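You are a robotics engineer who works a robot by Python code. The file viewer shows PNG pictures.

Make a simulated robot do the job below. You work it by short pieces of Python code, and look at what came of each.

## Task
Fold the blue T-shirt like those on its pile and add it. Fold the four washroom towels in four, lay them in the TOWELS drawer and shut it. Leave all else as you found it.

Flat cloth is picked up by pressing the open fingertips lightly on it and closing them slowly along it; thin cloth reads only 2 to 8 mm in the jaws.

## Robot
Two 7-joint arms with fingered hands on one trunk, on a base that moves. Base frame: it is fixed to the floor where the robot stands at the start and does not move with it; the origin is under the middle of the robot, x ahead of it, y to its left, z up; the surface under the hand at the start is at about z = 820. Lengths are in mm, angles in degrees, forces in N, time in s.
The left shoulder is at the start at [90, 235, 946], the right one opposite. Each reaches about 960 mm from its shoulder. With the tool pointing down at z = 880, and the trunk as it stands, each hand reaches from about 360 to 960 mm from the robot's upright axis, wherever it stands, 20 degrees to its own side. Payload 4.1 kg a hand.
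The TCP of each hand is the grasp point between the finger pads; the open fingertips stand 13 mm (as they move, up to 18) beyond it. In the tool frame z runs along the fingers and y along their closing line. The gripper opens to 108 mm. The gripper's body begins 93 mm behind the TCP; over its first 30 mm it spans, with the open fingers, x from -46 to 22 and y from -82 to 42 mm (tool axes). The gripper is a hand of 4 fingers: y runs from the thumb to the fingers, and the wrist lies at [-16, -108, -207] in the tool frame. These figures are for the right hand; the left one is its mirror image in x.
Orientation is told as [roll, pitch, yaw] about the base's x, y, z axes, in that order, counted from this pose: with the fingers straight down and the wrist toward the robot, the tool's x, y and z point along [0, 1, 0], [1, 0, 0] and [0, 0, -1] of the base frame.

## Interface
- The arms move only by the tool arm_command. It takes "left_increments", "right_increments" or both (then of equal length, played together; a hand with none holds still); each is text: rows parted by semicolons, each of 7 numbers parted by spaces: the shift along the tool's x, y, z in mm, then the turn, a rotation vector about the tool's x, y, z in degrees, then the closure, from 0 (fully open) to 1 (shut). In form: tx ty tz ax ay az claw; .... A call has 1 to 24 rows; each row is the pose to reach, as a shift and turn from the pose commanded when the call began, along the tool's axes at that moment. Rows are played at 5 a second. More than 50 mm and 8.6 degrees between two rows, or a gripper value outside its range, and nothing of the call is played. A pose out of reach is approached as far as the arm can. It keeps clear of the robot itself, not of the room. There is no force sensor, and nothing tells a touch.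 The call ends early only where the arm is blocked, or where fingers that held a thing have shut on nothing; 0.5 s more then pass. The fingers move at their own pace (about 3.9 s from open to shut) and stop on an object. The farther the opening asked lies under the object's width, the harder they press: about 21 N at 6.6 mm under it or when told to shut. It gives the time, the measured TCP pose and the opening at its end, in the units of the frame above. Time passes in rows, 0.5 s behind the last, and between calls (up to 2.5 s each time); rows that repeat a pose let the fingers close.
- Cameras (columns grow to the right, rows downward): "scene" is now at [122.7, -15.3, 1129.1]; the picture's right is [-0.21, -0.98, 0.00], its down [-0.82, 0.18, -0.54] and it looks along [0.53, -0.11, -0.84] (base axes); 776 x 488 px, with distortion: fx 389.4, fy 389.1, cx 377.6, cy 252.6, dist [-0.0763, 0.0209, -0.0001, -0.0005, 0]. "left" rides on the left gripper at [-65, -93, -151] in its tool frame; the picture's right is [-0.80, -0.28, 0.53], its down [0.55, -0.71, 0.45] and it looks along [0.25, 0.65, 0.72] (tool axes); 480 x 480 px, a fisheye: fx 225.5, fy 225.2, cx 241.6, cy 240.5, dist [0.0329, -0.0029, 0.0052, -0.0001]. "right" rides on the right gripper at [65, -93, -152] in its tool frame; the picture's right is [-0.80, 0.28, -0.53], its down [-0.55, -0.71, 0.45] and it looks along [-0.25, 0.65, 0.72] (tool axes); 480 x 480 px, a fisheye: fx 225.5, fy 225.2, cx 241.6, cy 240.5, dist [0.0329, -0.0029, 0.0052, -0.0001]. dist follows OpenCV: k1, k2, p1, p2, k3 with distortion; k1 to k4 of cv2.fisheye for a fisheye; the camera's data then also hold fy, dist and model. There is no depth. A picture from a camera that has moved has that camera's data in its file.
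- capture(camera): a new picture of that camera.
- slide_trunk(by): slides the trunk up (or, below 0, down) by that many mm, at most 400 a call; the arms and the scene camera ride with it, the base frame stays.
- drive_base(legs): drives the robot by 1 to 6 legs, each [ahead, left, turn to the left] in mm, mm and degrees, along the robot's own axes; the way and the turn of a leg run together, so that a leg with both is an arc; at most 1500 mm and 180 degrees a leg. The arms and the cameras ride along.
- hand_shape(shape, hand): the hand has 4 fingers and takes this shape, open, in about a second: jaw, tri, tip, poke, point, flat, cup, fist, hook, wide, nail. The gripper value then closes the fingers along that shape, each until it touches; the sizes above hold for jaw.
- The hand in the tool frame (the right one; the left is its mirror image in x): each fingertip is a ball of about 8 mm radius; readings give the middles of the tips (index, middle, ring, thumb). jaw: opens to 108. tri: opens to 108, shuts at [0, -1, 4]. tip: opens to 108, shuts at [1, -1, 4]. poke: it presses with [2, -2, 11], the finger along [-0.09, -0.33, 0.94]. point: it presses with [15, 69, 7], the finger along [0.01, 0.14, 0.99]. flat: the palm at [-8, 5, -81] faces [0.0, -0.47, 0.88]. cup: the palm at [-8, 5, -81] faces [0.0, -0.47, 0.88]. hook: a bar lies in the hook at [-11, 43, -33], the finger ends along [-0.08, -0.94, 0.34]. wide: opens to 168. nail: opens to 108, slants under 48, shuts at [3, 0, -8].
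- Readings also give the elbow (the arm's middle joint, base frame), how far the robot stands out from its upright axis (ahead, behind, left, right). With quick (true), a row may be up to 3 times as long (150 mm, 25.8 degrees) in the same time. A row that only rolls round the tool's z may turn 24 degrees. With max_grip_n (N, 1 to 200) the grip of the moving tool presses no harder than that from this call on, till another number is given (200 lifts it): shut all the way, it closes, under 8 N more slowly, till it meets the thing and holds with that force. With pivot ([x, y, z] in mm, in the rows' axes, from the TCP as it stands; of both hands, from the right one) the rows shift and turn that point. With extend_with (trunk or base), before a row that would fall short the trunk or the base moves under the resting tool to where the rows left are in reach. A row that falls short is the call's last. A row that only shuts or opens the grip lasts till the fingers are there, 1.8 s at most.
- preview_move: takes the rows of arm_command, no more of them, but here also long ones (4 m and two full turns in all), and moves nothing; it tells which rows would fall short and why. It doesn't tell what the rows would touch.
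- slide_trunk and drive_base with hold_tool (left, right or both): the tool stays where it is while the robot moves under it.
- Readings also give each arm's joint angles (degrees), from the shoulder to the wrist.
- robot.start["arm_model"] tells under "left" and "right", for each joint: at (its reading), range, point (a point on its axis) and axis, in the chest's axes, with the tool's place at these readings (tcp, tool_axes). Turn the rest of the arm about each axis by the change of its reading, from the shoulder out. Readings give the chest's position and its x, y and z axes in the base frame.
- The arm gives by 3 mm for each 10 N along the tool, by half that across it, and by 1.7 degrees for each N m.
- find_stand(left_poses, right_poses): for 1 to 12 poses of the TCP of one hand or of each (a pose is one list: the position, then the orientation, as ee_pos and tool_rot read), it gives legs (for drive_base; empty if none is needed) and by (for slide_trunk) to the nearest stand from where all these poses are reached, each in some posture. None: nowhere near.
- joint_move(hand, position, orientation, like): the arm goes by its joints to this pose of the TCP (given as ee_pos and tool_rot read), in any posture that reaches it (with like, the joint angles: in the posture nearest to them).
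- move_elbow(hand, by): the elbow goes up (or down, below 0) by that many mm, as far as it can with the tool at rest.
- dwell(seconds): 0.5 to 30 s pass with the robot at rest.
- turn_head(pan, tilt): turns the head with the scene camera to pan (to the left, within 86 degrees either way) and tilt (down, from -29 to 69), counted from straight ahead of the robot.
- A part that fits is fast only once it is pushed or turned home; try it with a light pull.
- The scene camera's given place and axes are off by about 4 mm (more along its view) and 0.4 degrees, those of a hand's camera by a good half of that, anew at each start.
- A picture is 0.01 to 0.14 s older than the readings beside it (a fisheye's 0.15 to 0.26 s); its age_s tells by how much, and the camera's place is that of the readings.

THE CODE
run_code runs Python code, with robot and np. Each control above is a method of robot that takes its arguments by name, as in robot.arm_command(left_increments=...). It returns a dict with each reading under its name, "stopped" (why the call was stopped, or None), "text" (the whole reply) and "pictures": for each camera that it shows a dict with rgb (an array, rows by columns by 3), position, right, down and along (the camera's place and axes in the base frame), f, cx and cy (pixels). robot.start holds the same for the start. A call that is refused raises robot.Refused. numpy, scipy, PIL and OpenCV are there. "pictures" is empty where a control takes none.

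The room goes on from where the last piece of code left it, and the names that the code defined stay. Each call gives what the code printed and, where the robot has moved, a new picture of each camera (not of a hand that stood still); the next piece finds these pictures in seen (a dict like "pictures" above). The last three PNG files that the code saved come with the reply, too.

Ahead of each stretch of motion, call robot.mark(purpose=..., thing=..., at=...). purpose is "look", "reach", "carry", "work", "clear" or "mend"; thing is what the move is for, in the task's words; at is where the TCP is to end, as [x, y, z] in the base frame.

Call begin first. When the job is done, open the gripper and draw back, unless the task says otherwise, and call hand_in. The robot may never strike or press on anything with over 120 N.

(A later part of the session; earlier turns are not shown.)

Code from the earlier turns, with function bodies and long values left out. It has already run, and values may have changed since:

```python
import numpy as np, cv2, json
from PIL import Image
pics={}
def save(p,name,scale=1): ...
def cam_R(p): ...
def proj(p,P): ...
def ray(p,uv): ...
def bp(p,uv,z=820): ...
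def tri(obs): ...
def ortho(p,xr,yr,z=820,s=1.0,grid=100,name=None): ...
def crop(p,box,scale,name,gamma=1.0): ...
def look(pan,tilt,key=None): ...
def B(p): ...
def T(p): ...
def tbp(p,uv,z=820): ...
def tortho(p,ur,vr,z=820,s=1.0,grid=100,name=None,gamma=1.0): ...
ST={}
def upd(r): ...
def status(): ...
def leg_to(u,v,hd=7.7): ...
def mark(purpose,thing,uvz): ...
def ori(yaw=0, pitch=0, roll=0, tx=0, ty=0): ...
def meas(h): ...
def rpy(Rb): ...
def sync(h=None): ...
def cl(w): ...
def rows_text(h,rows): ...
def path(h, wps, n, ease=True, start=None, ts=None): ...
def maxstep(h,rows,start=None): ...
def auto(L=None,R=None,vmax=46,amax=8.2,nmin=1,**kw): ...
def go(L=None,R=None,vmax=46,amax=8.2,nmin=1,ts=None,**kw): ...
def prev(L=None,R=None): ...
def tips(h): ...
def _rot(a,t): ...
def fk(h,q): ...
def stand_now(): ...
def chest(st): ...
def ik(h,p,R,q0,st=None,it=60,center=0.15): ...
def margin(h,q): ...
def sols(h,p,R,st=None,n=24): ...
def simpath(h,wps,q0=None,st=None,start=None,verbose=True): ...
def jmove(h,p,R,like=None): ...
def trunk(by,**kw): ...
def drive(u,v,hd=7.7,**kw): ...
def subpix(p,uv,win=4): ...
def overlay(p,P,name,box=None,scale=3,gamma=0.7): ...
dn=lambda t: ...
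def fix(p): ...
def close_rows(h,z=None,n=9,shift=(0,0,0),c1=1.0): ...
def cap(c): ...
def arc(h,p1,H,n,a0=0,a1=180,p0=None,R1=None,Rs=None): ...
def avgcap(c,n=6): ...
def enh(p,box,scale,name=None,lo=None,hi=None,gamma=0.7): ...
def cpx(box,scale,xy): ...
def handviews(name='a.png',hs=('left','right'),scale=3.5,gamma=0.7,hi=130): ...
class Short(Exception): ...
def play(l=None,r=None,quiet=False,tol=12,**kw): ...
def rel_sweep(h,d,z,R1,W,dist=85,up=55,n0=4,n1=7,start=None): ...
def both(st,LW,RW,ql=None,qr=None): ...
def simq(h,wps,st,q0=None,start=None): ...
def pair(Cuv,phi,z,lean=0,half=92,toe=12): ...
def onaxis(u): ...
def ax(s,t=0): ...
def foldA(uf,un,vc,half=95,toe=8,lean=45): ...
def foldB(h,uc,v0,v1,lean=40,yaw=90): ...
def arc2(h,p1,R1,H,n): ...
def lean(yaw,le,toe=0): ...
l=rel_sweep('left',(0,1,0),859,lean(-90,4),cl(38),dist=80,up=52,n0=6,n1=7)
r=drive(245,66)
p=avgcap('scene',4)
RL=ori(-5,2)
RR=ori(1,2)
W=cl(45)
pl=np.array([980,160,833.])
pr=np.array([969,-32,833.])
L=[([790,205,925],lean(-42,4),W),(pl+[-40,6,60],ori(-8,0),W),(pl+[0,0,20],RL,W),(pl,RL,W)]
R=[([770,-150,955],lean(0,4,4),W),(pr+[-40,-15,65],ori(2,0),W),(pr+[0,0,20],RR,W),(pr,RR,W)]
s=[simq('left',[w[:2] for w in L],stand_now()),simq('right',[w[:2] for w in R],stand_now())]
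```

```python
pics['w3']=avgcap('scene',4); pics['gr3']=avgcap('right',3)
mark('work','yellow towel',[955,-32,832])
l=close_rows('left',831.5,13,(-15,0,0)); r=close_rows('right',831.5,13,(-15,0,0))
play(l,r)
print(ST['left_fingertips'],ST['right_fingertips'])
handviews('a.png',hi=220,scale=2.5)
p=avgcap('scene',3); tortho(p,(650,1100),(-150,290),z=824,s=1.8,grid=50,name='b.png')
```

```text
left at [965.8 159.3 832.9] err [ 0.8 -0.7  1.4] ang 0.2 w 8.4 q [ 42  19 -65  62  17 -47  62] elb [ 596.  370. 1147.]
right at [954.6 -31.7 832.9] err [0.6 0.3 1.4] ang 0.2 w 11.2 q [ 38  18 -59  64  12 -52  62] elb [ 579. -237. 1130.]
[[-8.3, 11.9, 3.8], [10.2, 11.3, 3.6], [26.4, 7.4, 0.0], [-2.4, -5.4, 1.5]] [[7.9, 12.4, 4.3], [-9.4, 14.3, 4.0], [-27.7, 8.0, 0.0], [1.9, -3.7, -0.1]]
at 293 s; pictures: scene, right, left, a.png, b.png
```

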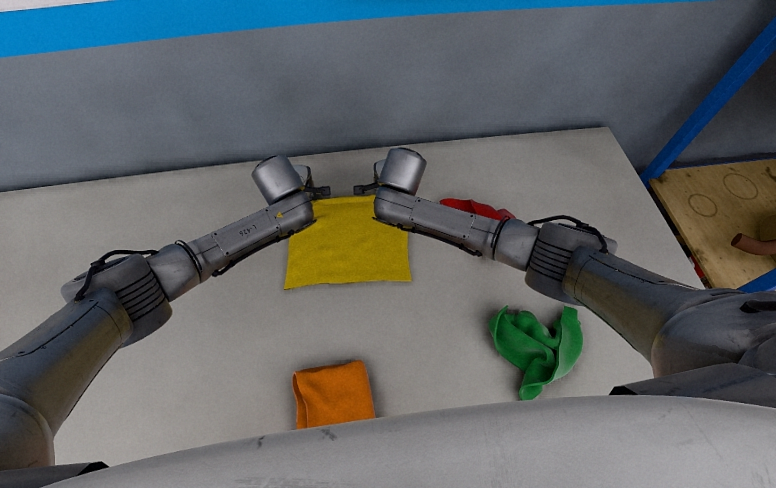

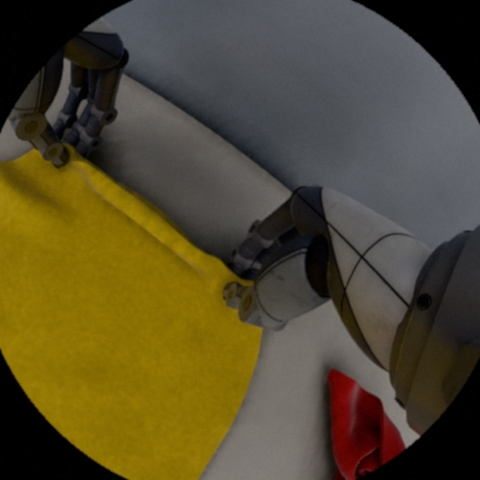

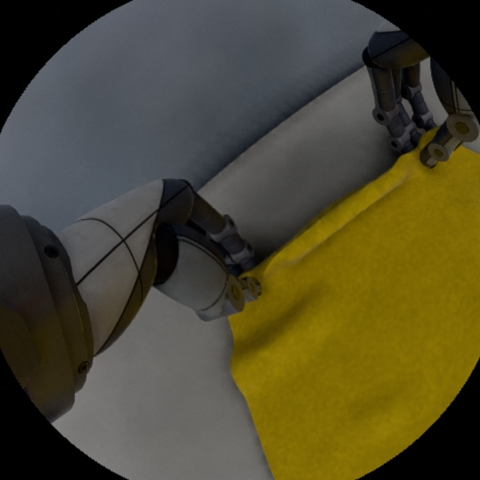

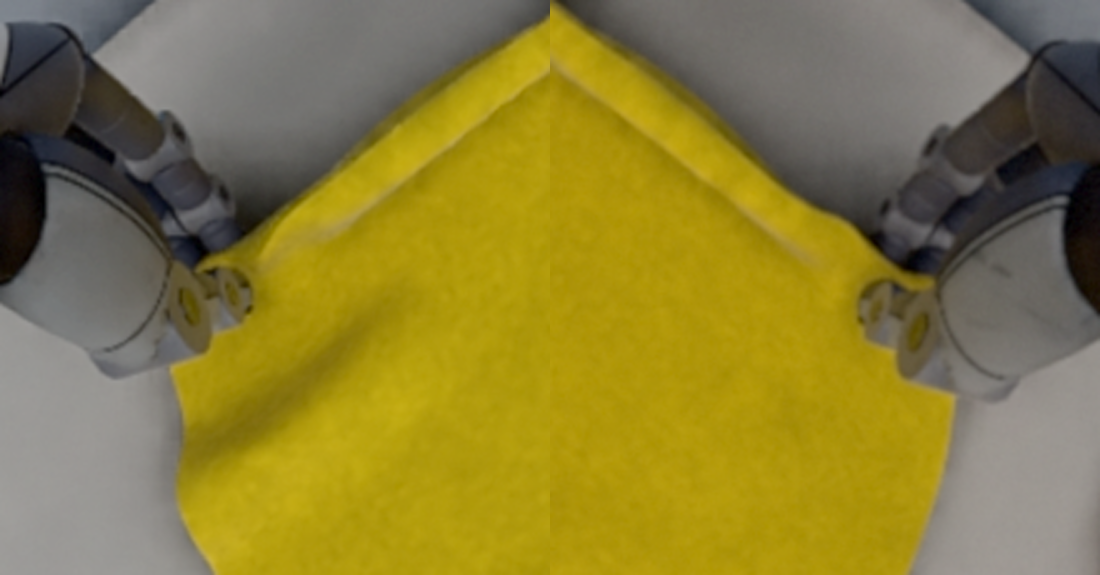

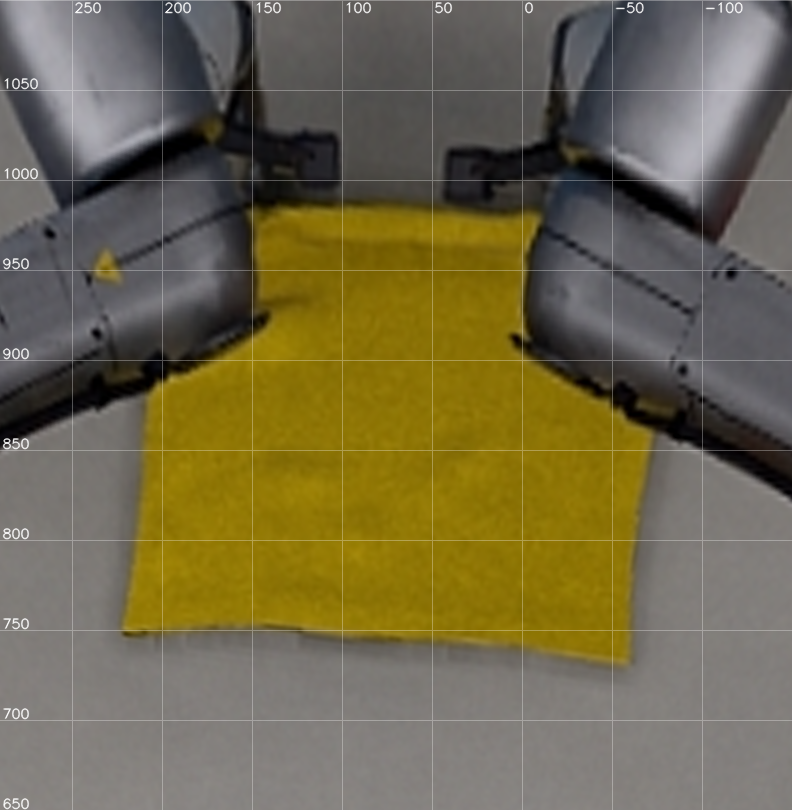

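```python
l=arc2('left',[806,174,856],lean(-3,38,-2),58,12); r=arc2('right',[792,-17,856],lean(-3,38,4),58,12)
mark('work','yellow towel',[792,-17,856])
play(l,r)
p=avgcap('scene',3); tortho(p,(650,1100),(-150,290),z=830,s=1.8,grid=50,name='b.png')
```

```text
left at [805.4 174.3 856.8] err [-0.6  0.3  0.8] ang 0.2 w 6.4 q [ 11  28 -62  82 -68 -48 110] elb [ 402.  454. 1067.]
right at [792.2 -18.1 856.6] err [ 0.2 -1.1  0.6] ang 0.3 w 8.0 q [ 11  23 -65  82 -66 -57 107] elb [ 406. -297. 1056.]
at 296 s; pictures: scene, right, left, b.png
```

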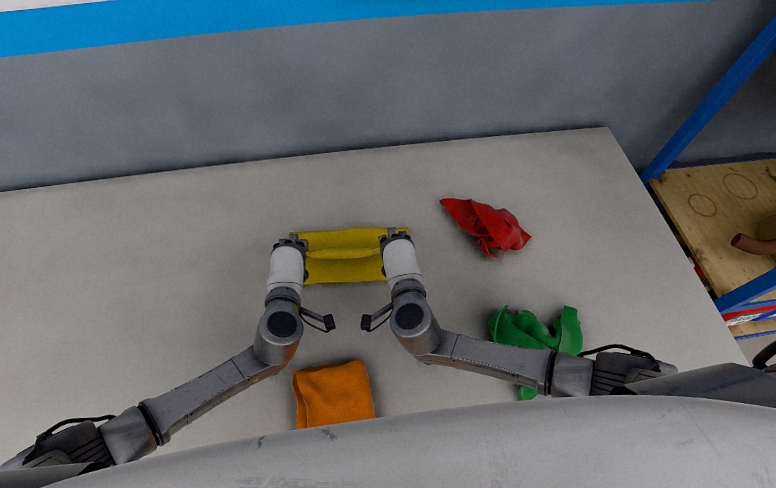

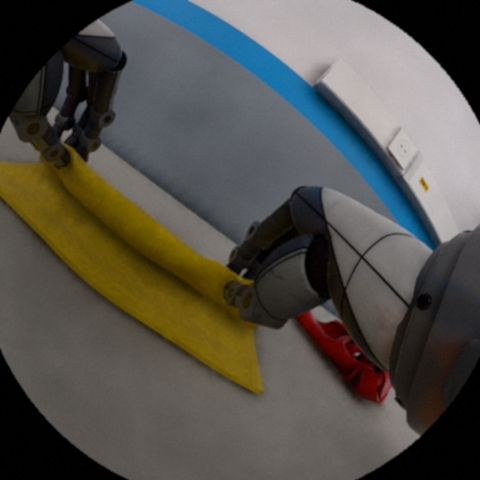

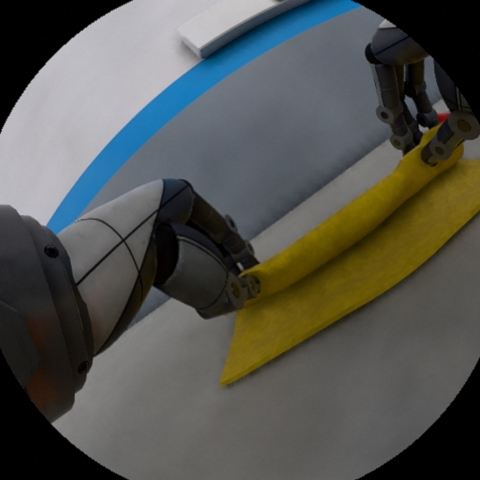

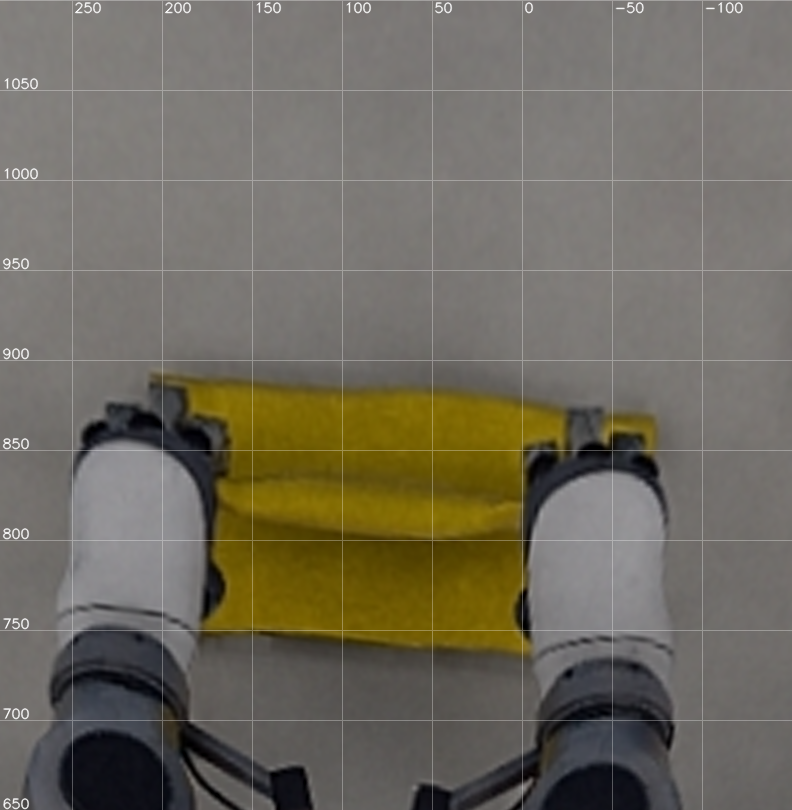

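```python
pics['gr4']=avgcap('right',3)
mark('work','yellow towel',[697,-12,900])
d=(-0.998,0.05,0)
l=rel_sweep('left',d,848,lean(-3,4,-2),cl(34),dist=80,up=50,n0=5,n1=7)
r=rel_sweep('right',d,848,lean(-3,4,4),cl(34),dist=80,up=50,n0=5,n1=7)
play(l,r)
pl_,pr_=avgcap('left',3),avgcap('right',3)
Image.fromarray(np.hstack([enh(pl_,(180,100,480,420),2.4,hi=220),enh(pr_,(0,100,300,420),2.4,hi=220)])).save('a.png')
p=avgcap('scene',3); tortho(p,(650,1100),(-150,290),z=830,s=1.8,grid=50,name='b.png')
```

```text
left at [710.6 179.4 899. ] err [-0.5  0.7  1. ] ang 0.2 w 36.0 q [ 14  35 -65 117 -13 -74  72] elb [ 418.  496. 1092.]
right at [697.5 -13.1 898.4] err [ 0.3 -0.8  0.4] ang 0.2 w 35.6 q [ 10  26 -64 115 -18 -80  71] elb [ 401. -318. 1062.]
at 300 s; pictures: scene, right, left, a.png, b.png
```

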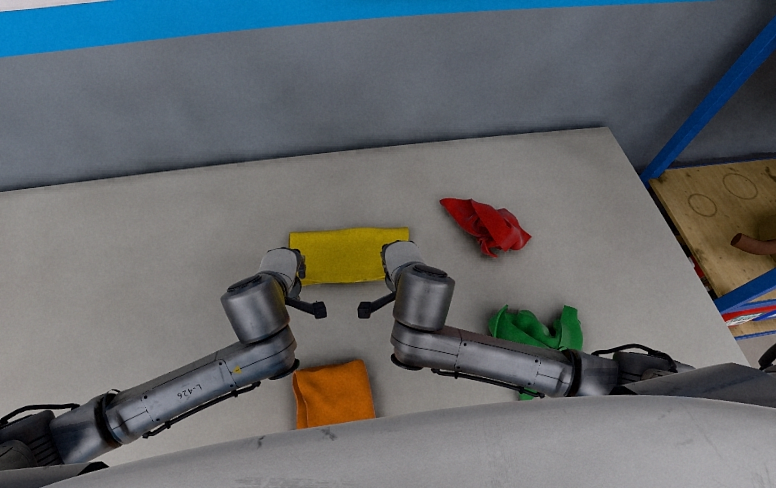

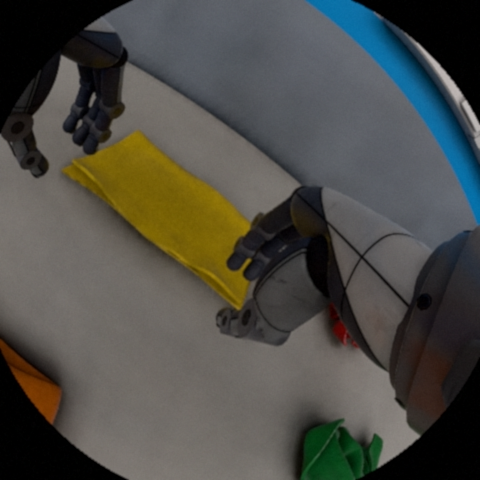

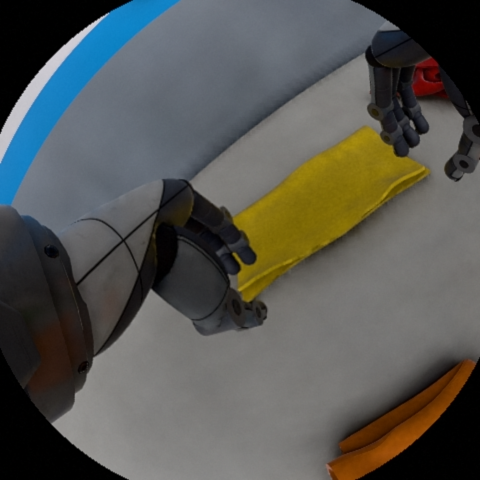

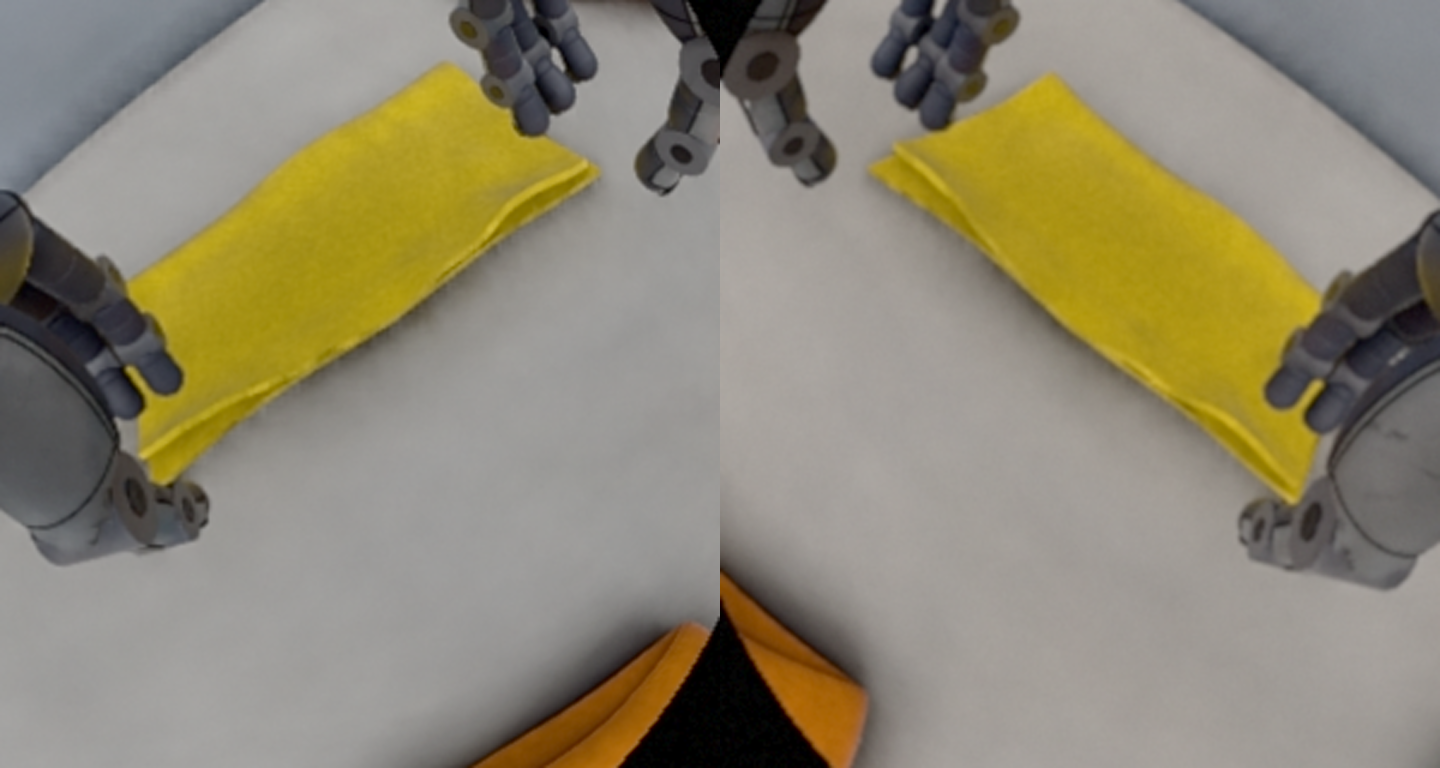

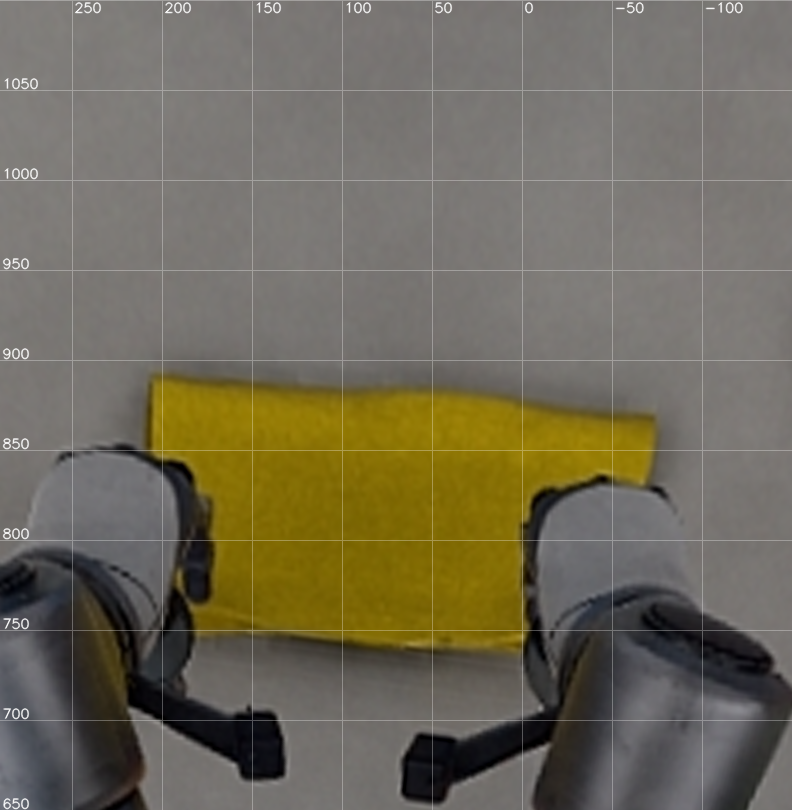

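```python
Rg=lean(-94,-4.5); W=cl(56)
pl=np.array([790,-37,835.5])
L=[([750,55,915],lean(-52,0),cl(48)),(pl+[0,4,32],Rg,W),(pl,Rg,W)]
R=[([705,-170,940],lean(0,4,5),cl(40)),([712,-262,955],lean(0,4,0),cl(46)),([715,-285,958],lean(0,4,0),cl(46))]
s=simq('left',[w[:2] for w in L]+[([795,70,930],lean(-94,20)),([803,150,868],lean(-94,38)),([803,150,862],lean(-94,4)),([808,245,900],lean(-94,4))],stand_now()); s2=simq('right',[w[:2] for w in R],stand_now()); print(s,s2)
assert s[0]<3 and s2[0]<3
mark('reach','yellow towel',pl)
go(L,R,vmax=42)
print(tips('left'))
handviews('a.png',hs=('left',),hi=220,scale=2.5)
p=avgcap('scene',3); tortho(p,(650,1100),(-150,290),z=830,s=1.8,grid=50,name='b.png')
pr_=avgcap('right',4); pics['gr5']=pr_
```

```text
(0, 35) (0, 18)
left at [789.8 -36.8 836.3] err [-0.2  0.2  0.8] ang 0.2 w 55.2 q [ 63  15 -96  75  83 -30 -25] elb [ 671.  312. 1236.]
right at [ 715.1 -285.7  957.8] err [ 0.1 -0.7 -0.2] ang 0.4 w 45.6 q [ -1  65 -43 126   2 -54  70] elb [ 332. -512. 1226.]
[[779.6 -70.5 829.9]
 [797.2 -72.  829.2]
 [814.7 -74.1 834.4]
 [795.6  -1.5 835.5]]
at 304 s; pictures: scene, right, left, a.png, b.png
```

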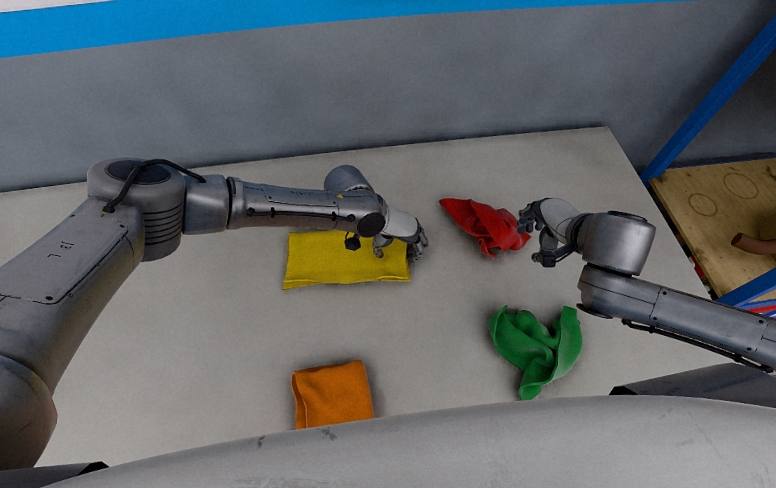

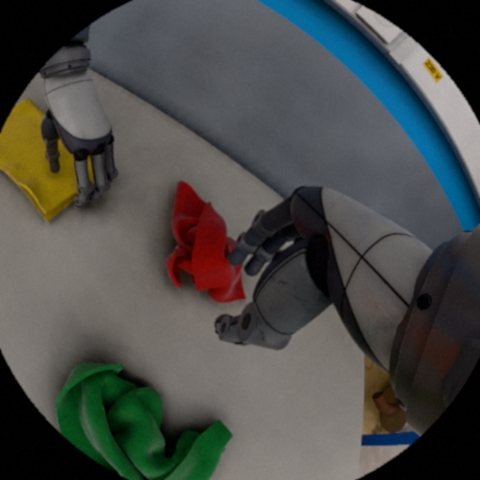

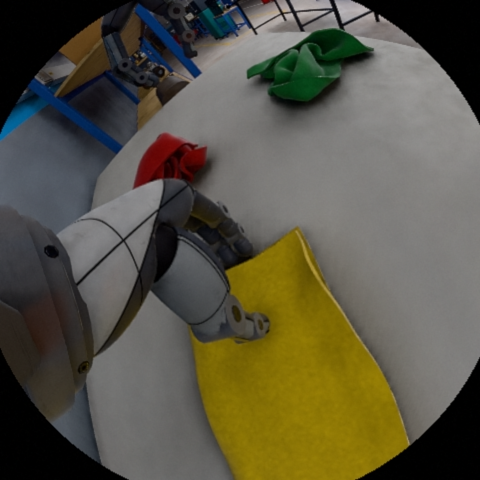

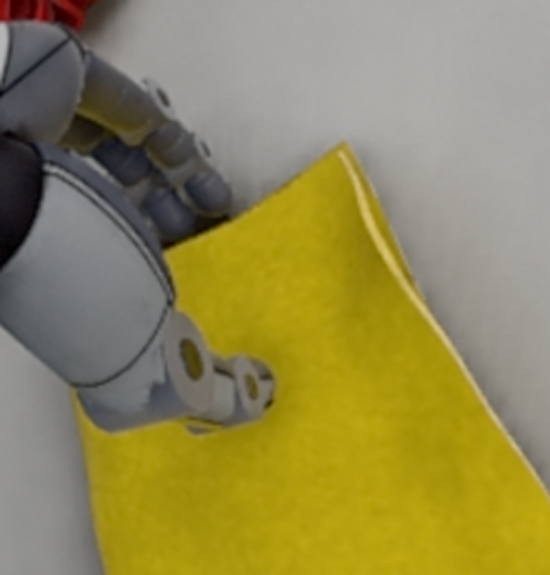

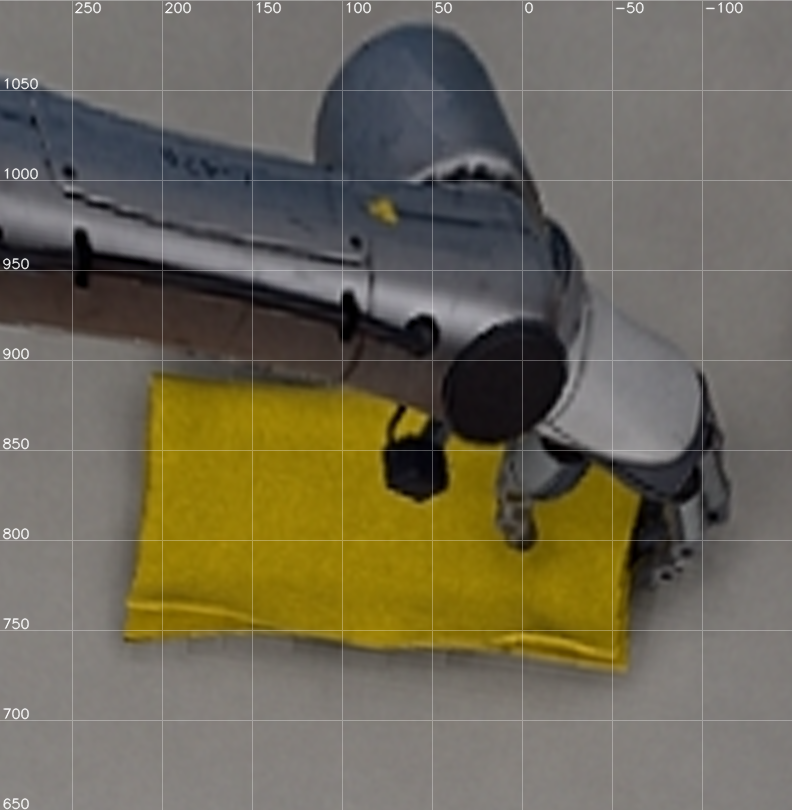

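```python
pics['gl5']=avgcap('left',3)
mark('work','yellow towel',[791,-16,833])
l=close_rows('left',833,15,(1.5,21,0))
play(l,None)
print(ST['left_fingertips'])
a=enh(avgcap('left',3),(160,170,380,400),3,hi=220); b=enh(avgcap('right',3),(0,80,220,310),3,hi=220)
Image.fromarray(np.hstack([a,b])).save('a.png')
p=avgcap('scene',3); tortho(p,(650,1000),(-150,290),z=830,s=2,grid=50,name='b.png')
l=arc2('left',[805,146,865],lean(-94,38),58,12)
simpath('left',[w[:2] for w in l[1::2]]+[([805,150,862],lean(-94,4)),([810,245,900],lean(-94,4))],st=stand_now());
```

```text
left at [791.1 -16.9 834.9] err [-0.4 -0.9  1.9] ang 0.2 w 12.0 q [ 62  18 -96  77  83 -30 -26] elb [ 669.  329. 1237.]
[[-9.7, 14.0, 4.2], [9.0, 13.8, 3.0], [26.9, 10.6, -0.4], [-1.9, -6.2, 0.6]]
   left [793.   2. 867.] [ 57  24 -86  82  86 -33 -35] err 0 marg 44 elb [ 653.  377. 1226.]
   left [795.  31. 894.] [ 51  30 -76  87  92 -36 -46] err 0 marg 51 elb [ 631.  423. 1215.]
   left [798.  65. 907.] [ 44  34 -65  87 100 -42 -60] err 0 marg 55 elb [ 599.  456. 1194.]
   left [801.  99. 905.] [ 37  33 -52  83 107 -51 -73] err 0 marg 56 elb [ 564.  467. 1163.]
   left [803. 128. 889.] [ 31  29 -39  74 111 -62 -86] err 0 marg 52 elb [ 538.  453. 1132.]
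   left [805. 146. 865.] [ 29  23 -27  59 112 -74 -98] err 0 marg 41 elb [ 535.  420. 1114.]
   left [805 150 862] [ 33  30 -48  85  78 -62 -58] err 0 marg 46 elb [ 547.  451. 1138.]
   left [810 245 900] [ 32  41 -43  89  87 -66 -63] err 0 marg 49 elb [ 533.  515. 1171.]
at 307 s; pictures: scene, left, a.png, b.png
```

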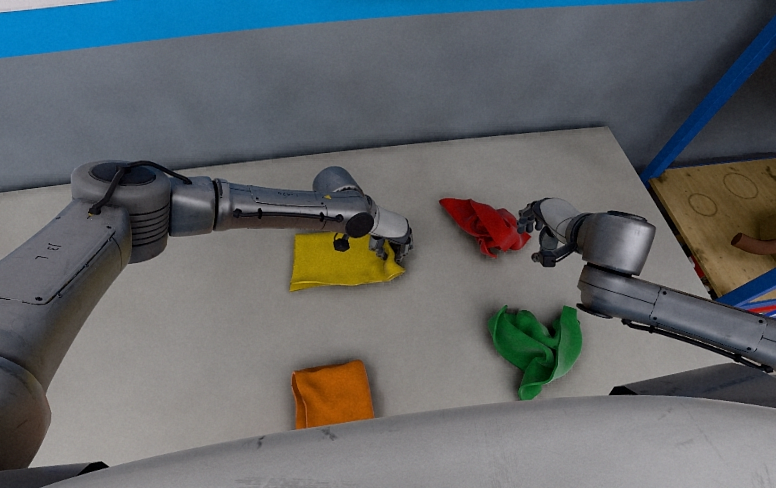

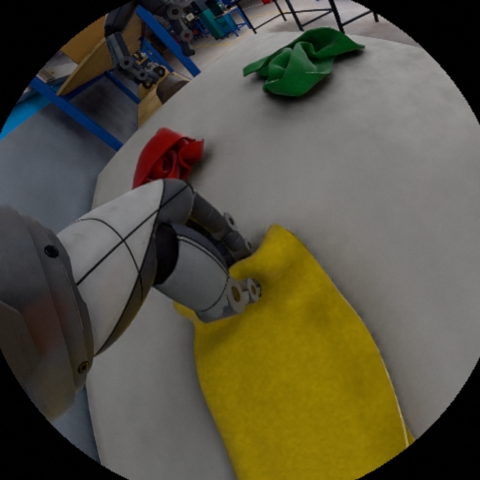

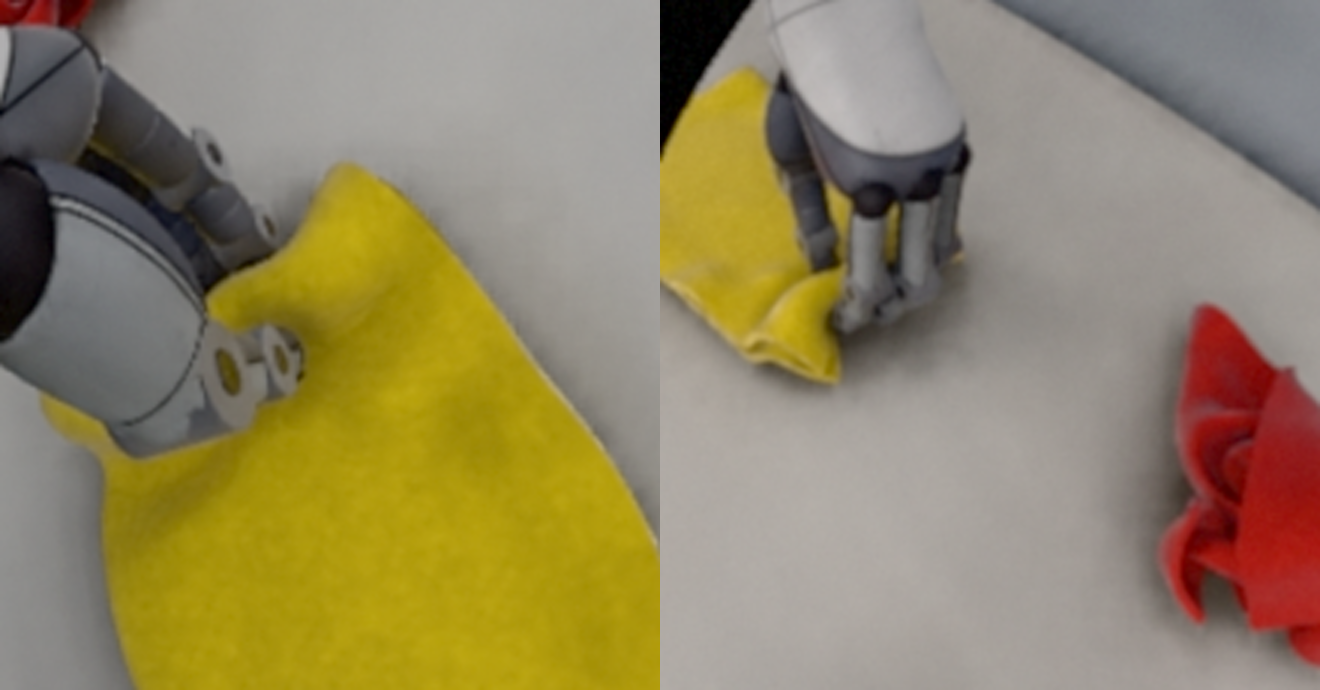

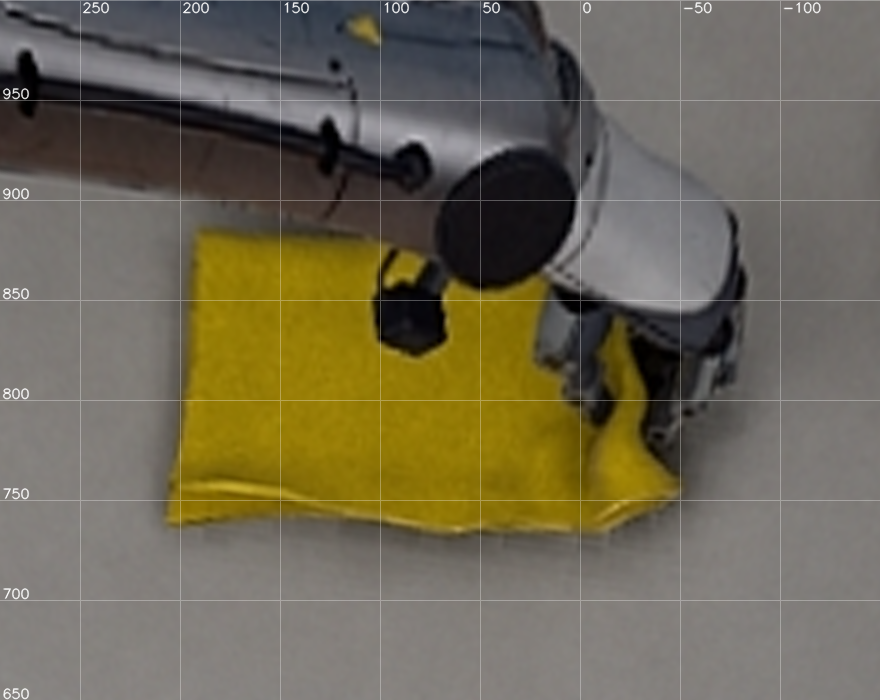

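```python
l=arc2('left',[802,141,865],lean(-94,36),58,12)
mark('work','yellow towel',[802,141,865])
play(l,None)
a=enh(avgcap('left',3),(160,190,400,420),3,hi=220,name='a.png')
p=avgcap('scene',3); tortho(p,(650,1000),(-150,290),z=835,s=2,grid=50,name='b.png')
```

```text
left at [801.5 141.1 865.4] err [-0.5  0.1  0.4] ang 0.2 w 8.4 q [  36   32  -50   63  131  -61 -102] elb [ 562.  461. 1154.]
at 310 s; pictures: scene, left, a.png, b.png
```

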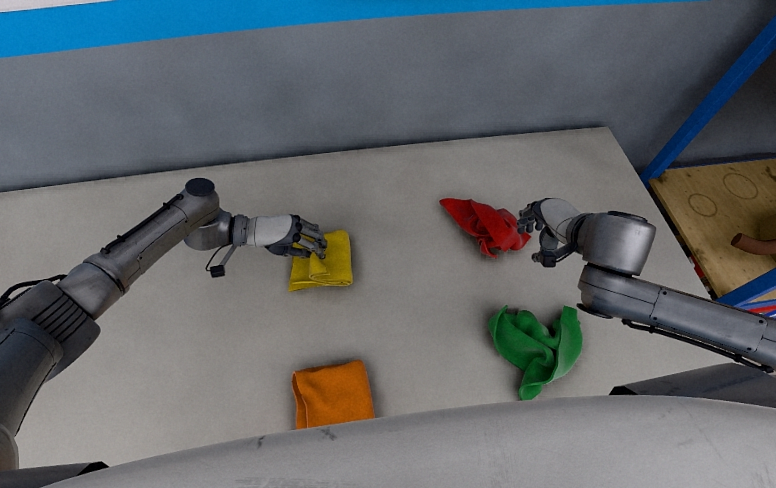

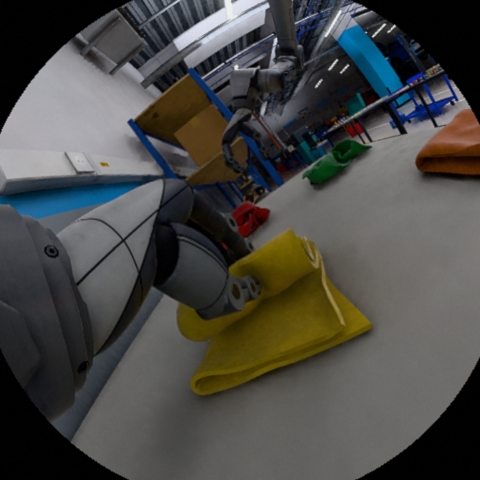

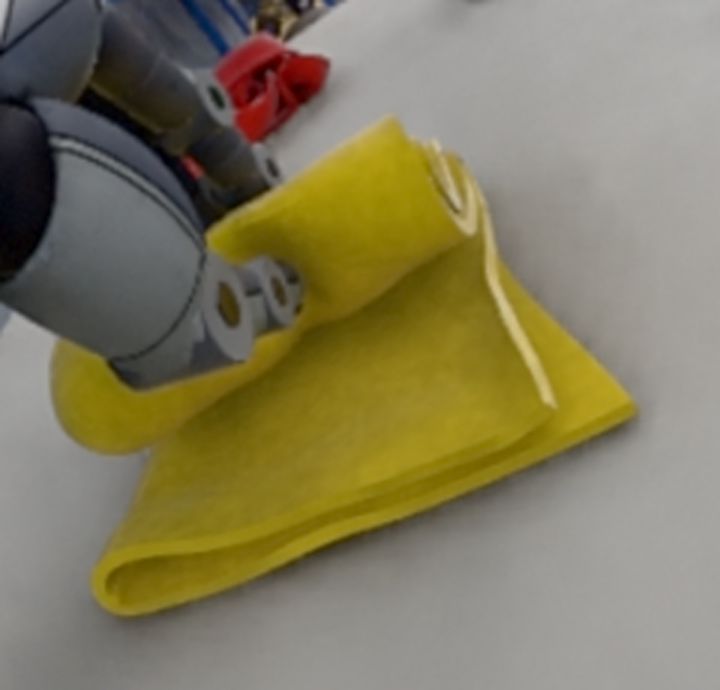

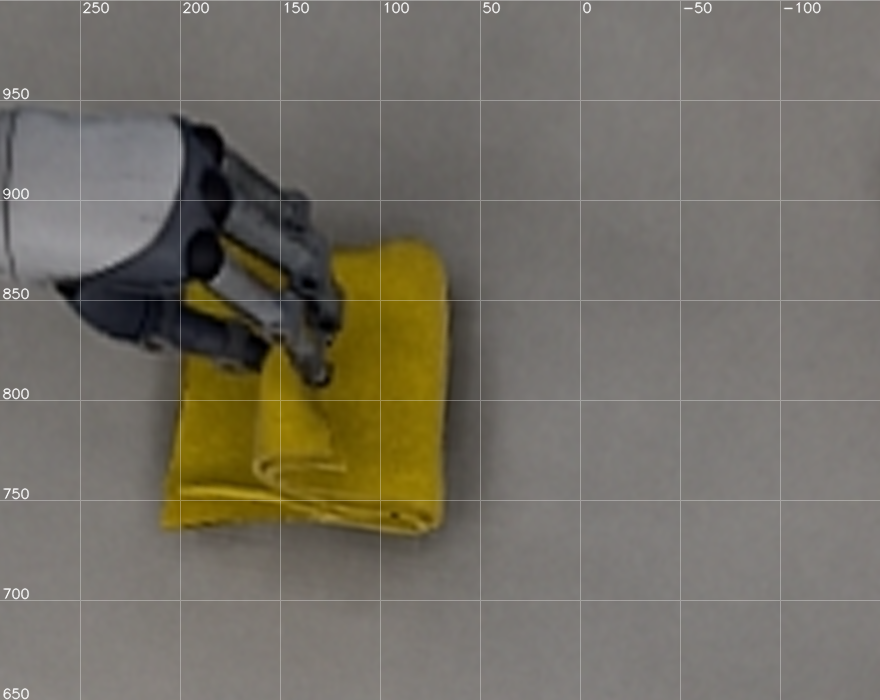

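```python
mark('work','yellow towel',[806,236,911])
l=rel_sweep('left',(0.05,0.998,0),859,lean(-94,4),cl(38),dist=80,up=52,n0=6,n1=7)
play(l,None)
p=avgcap('scene',6); pics['w4']=p; tortho(p,(400,1000),(-450,290),z=835,s=1.6,grid=50,name='b.png')
enh(avgcap('left',3),(180,150,420,400),3,hi=220,name='a.png');
```

```text
left at [806.3 236.3 911.8] err [-0.4  0.5  0.8] ang 0.3 w 37.2 q [ 53  52 -78  94 108 -40 -63] elb [ 599.  546. 1288.]
at 314 s; pictures: scene, left, b.png, a.png
```

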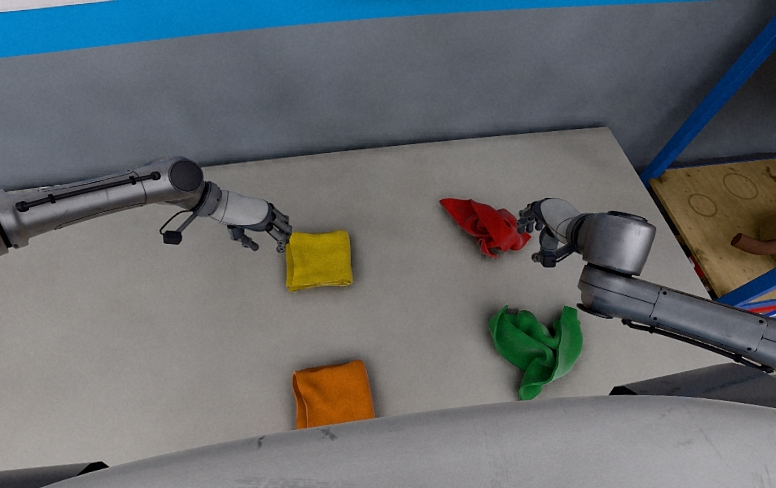

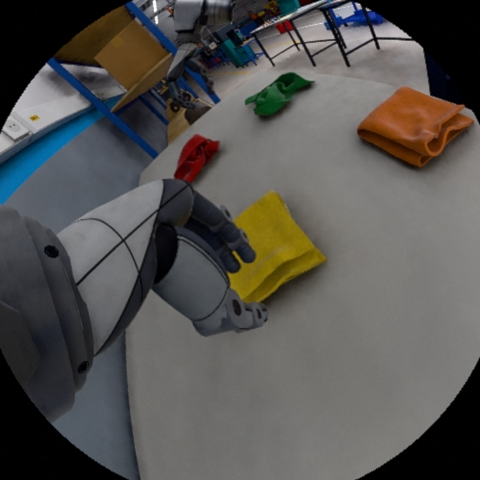

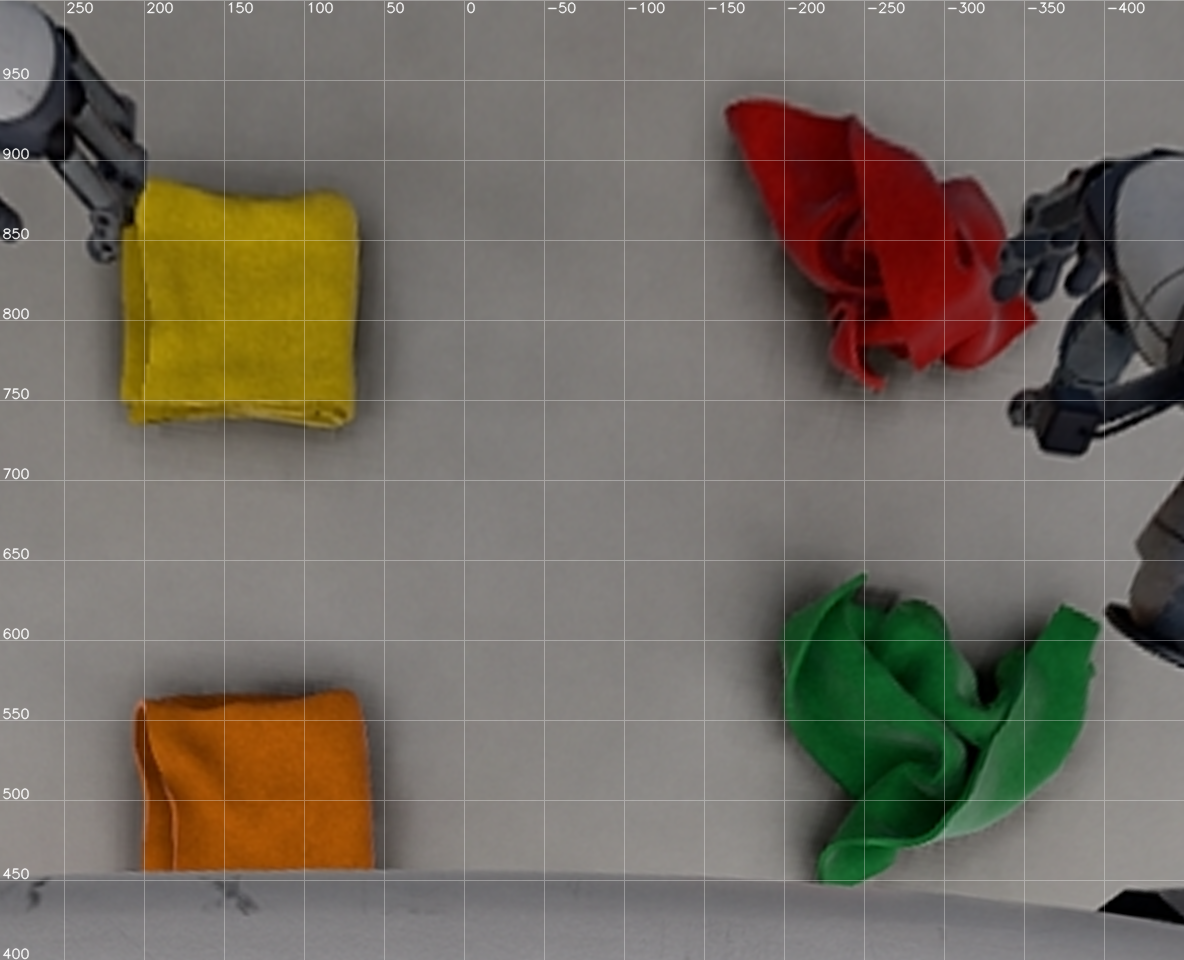

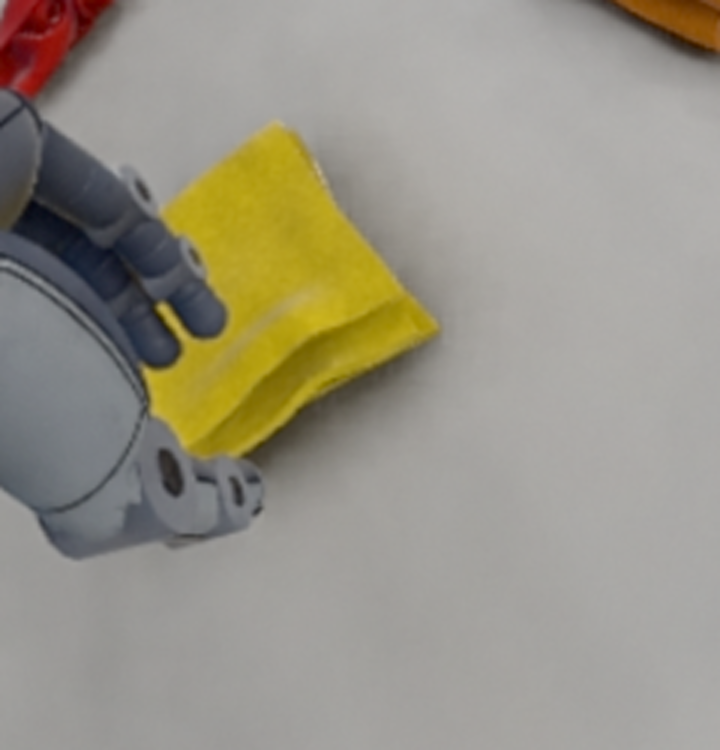

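```python
def zoom(p,c,half,size=520,hi=None,gamma=0.75,lum=None):
    uv=proj(p,B(c))[0]; d=np.linalg.norm(B(c)-p['position']); r=half*p['f']/d
    M=np.array([[size/(2*r),0,size/2-(uv[0])*size/(2*r)],[0,size/(2*r),size/2-uv[1]*size/(2*r)]])
    a=cv2.warpAffine(p['rgb'],M,(size,size),flags=cv2.INTER_CUBIC).astype(float)
    if lum is not None:
        ch=a[...,lum]; oth=(a.sum(2)-ch)/2; m=ch>1.4*oth
        if m.sum()>50:
            hi=np.percentile(ch[m],99.5)
    hi=hi or np.percentile(a,99)
    return (255*np.clip(a/hi,0,1)**gamma).astype(np.uint8),M
ZM={}
def sheet(keys,c,half,name,size=520,cols=3,lum=None,gamma=1.0):
    ims=[]
    for i,k in enumerate(keys):
        a,M=zoom(pics[k],c,half,size,lum=lum,gamma=gamma); a=np.ascontiguousarray(a); cv2.putText(a,k,(5,18),0,0.6,(0,0,255),2); ims.append(a)
        ZM[k]=(M,(i%cols)*size,(i//cols)*size)
    while len(ims)%cols: ims.append(np.zeros_like(ims[0]))
    Image.fromarray(np.vstack([np.hstack(ims[i:i+cols]) for i in range(0,len(ims),cols)])).save(name)
def zpx(k,xy):
    M,ox,oy=ZM[k]; return ((xy[0]-ox-M[0,2])/M[0,0],(xy[1]-oy-M[1,2])/M[1,1])
def ztri(*obs):
    X,res=tri([(pics[k],zpx(k,xy)) for k,xy in obs]); return T(X).round(0),res
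pics['gr6']=avgcap('right',6); pics['gl6']=avgcap('left',6)
sheet(['s0','s1','w1','w4','gr2','gr1'],(550,-295,840),150,'a.png',lum=1)
sheet(['s1','w0','w2','gr6','gr2','gl5'],(850,-255,840),140,'b.png',lum=0)
```

```text
at 314 s; pictures: a.png, b.png
```

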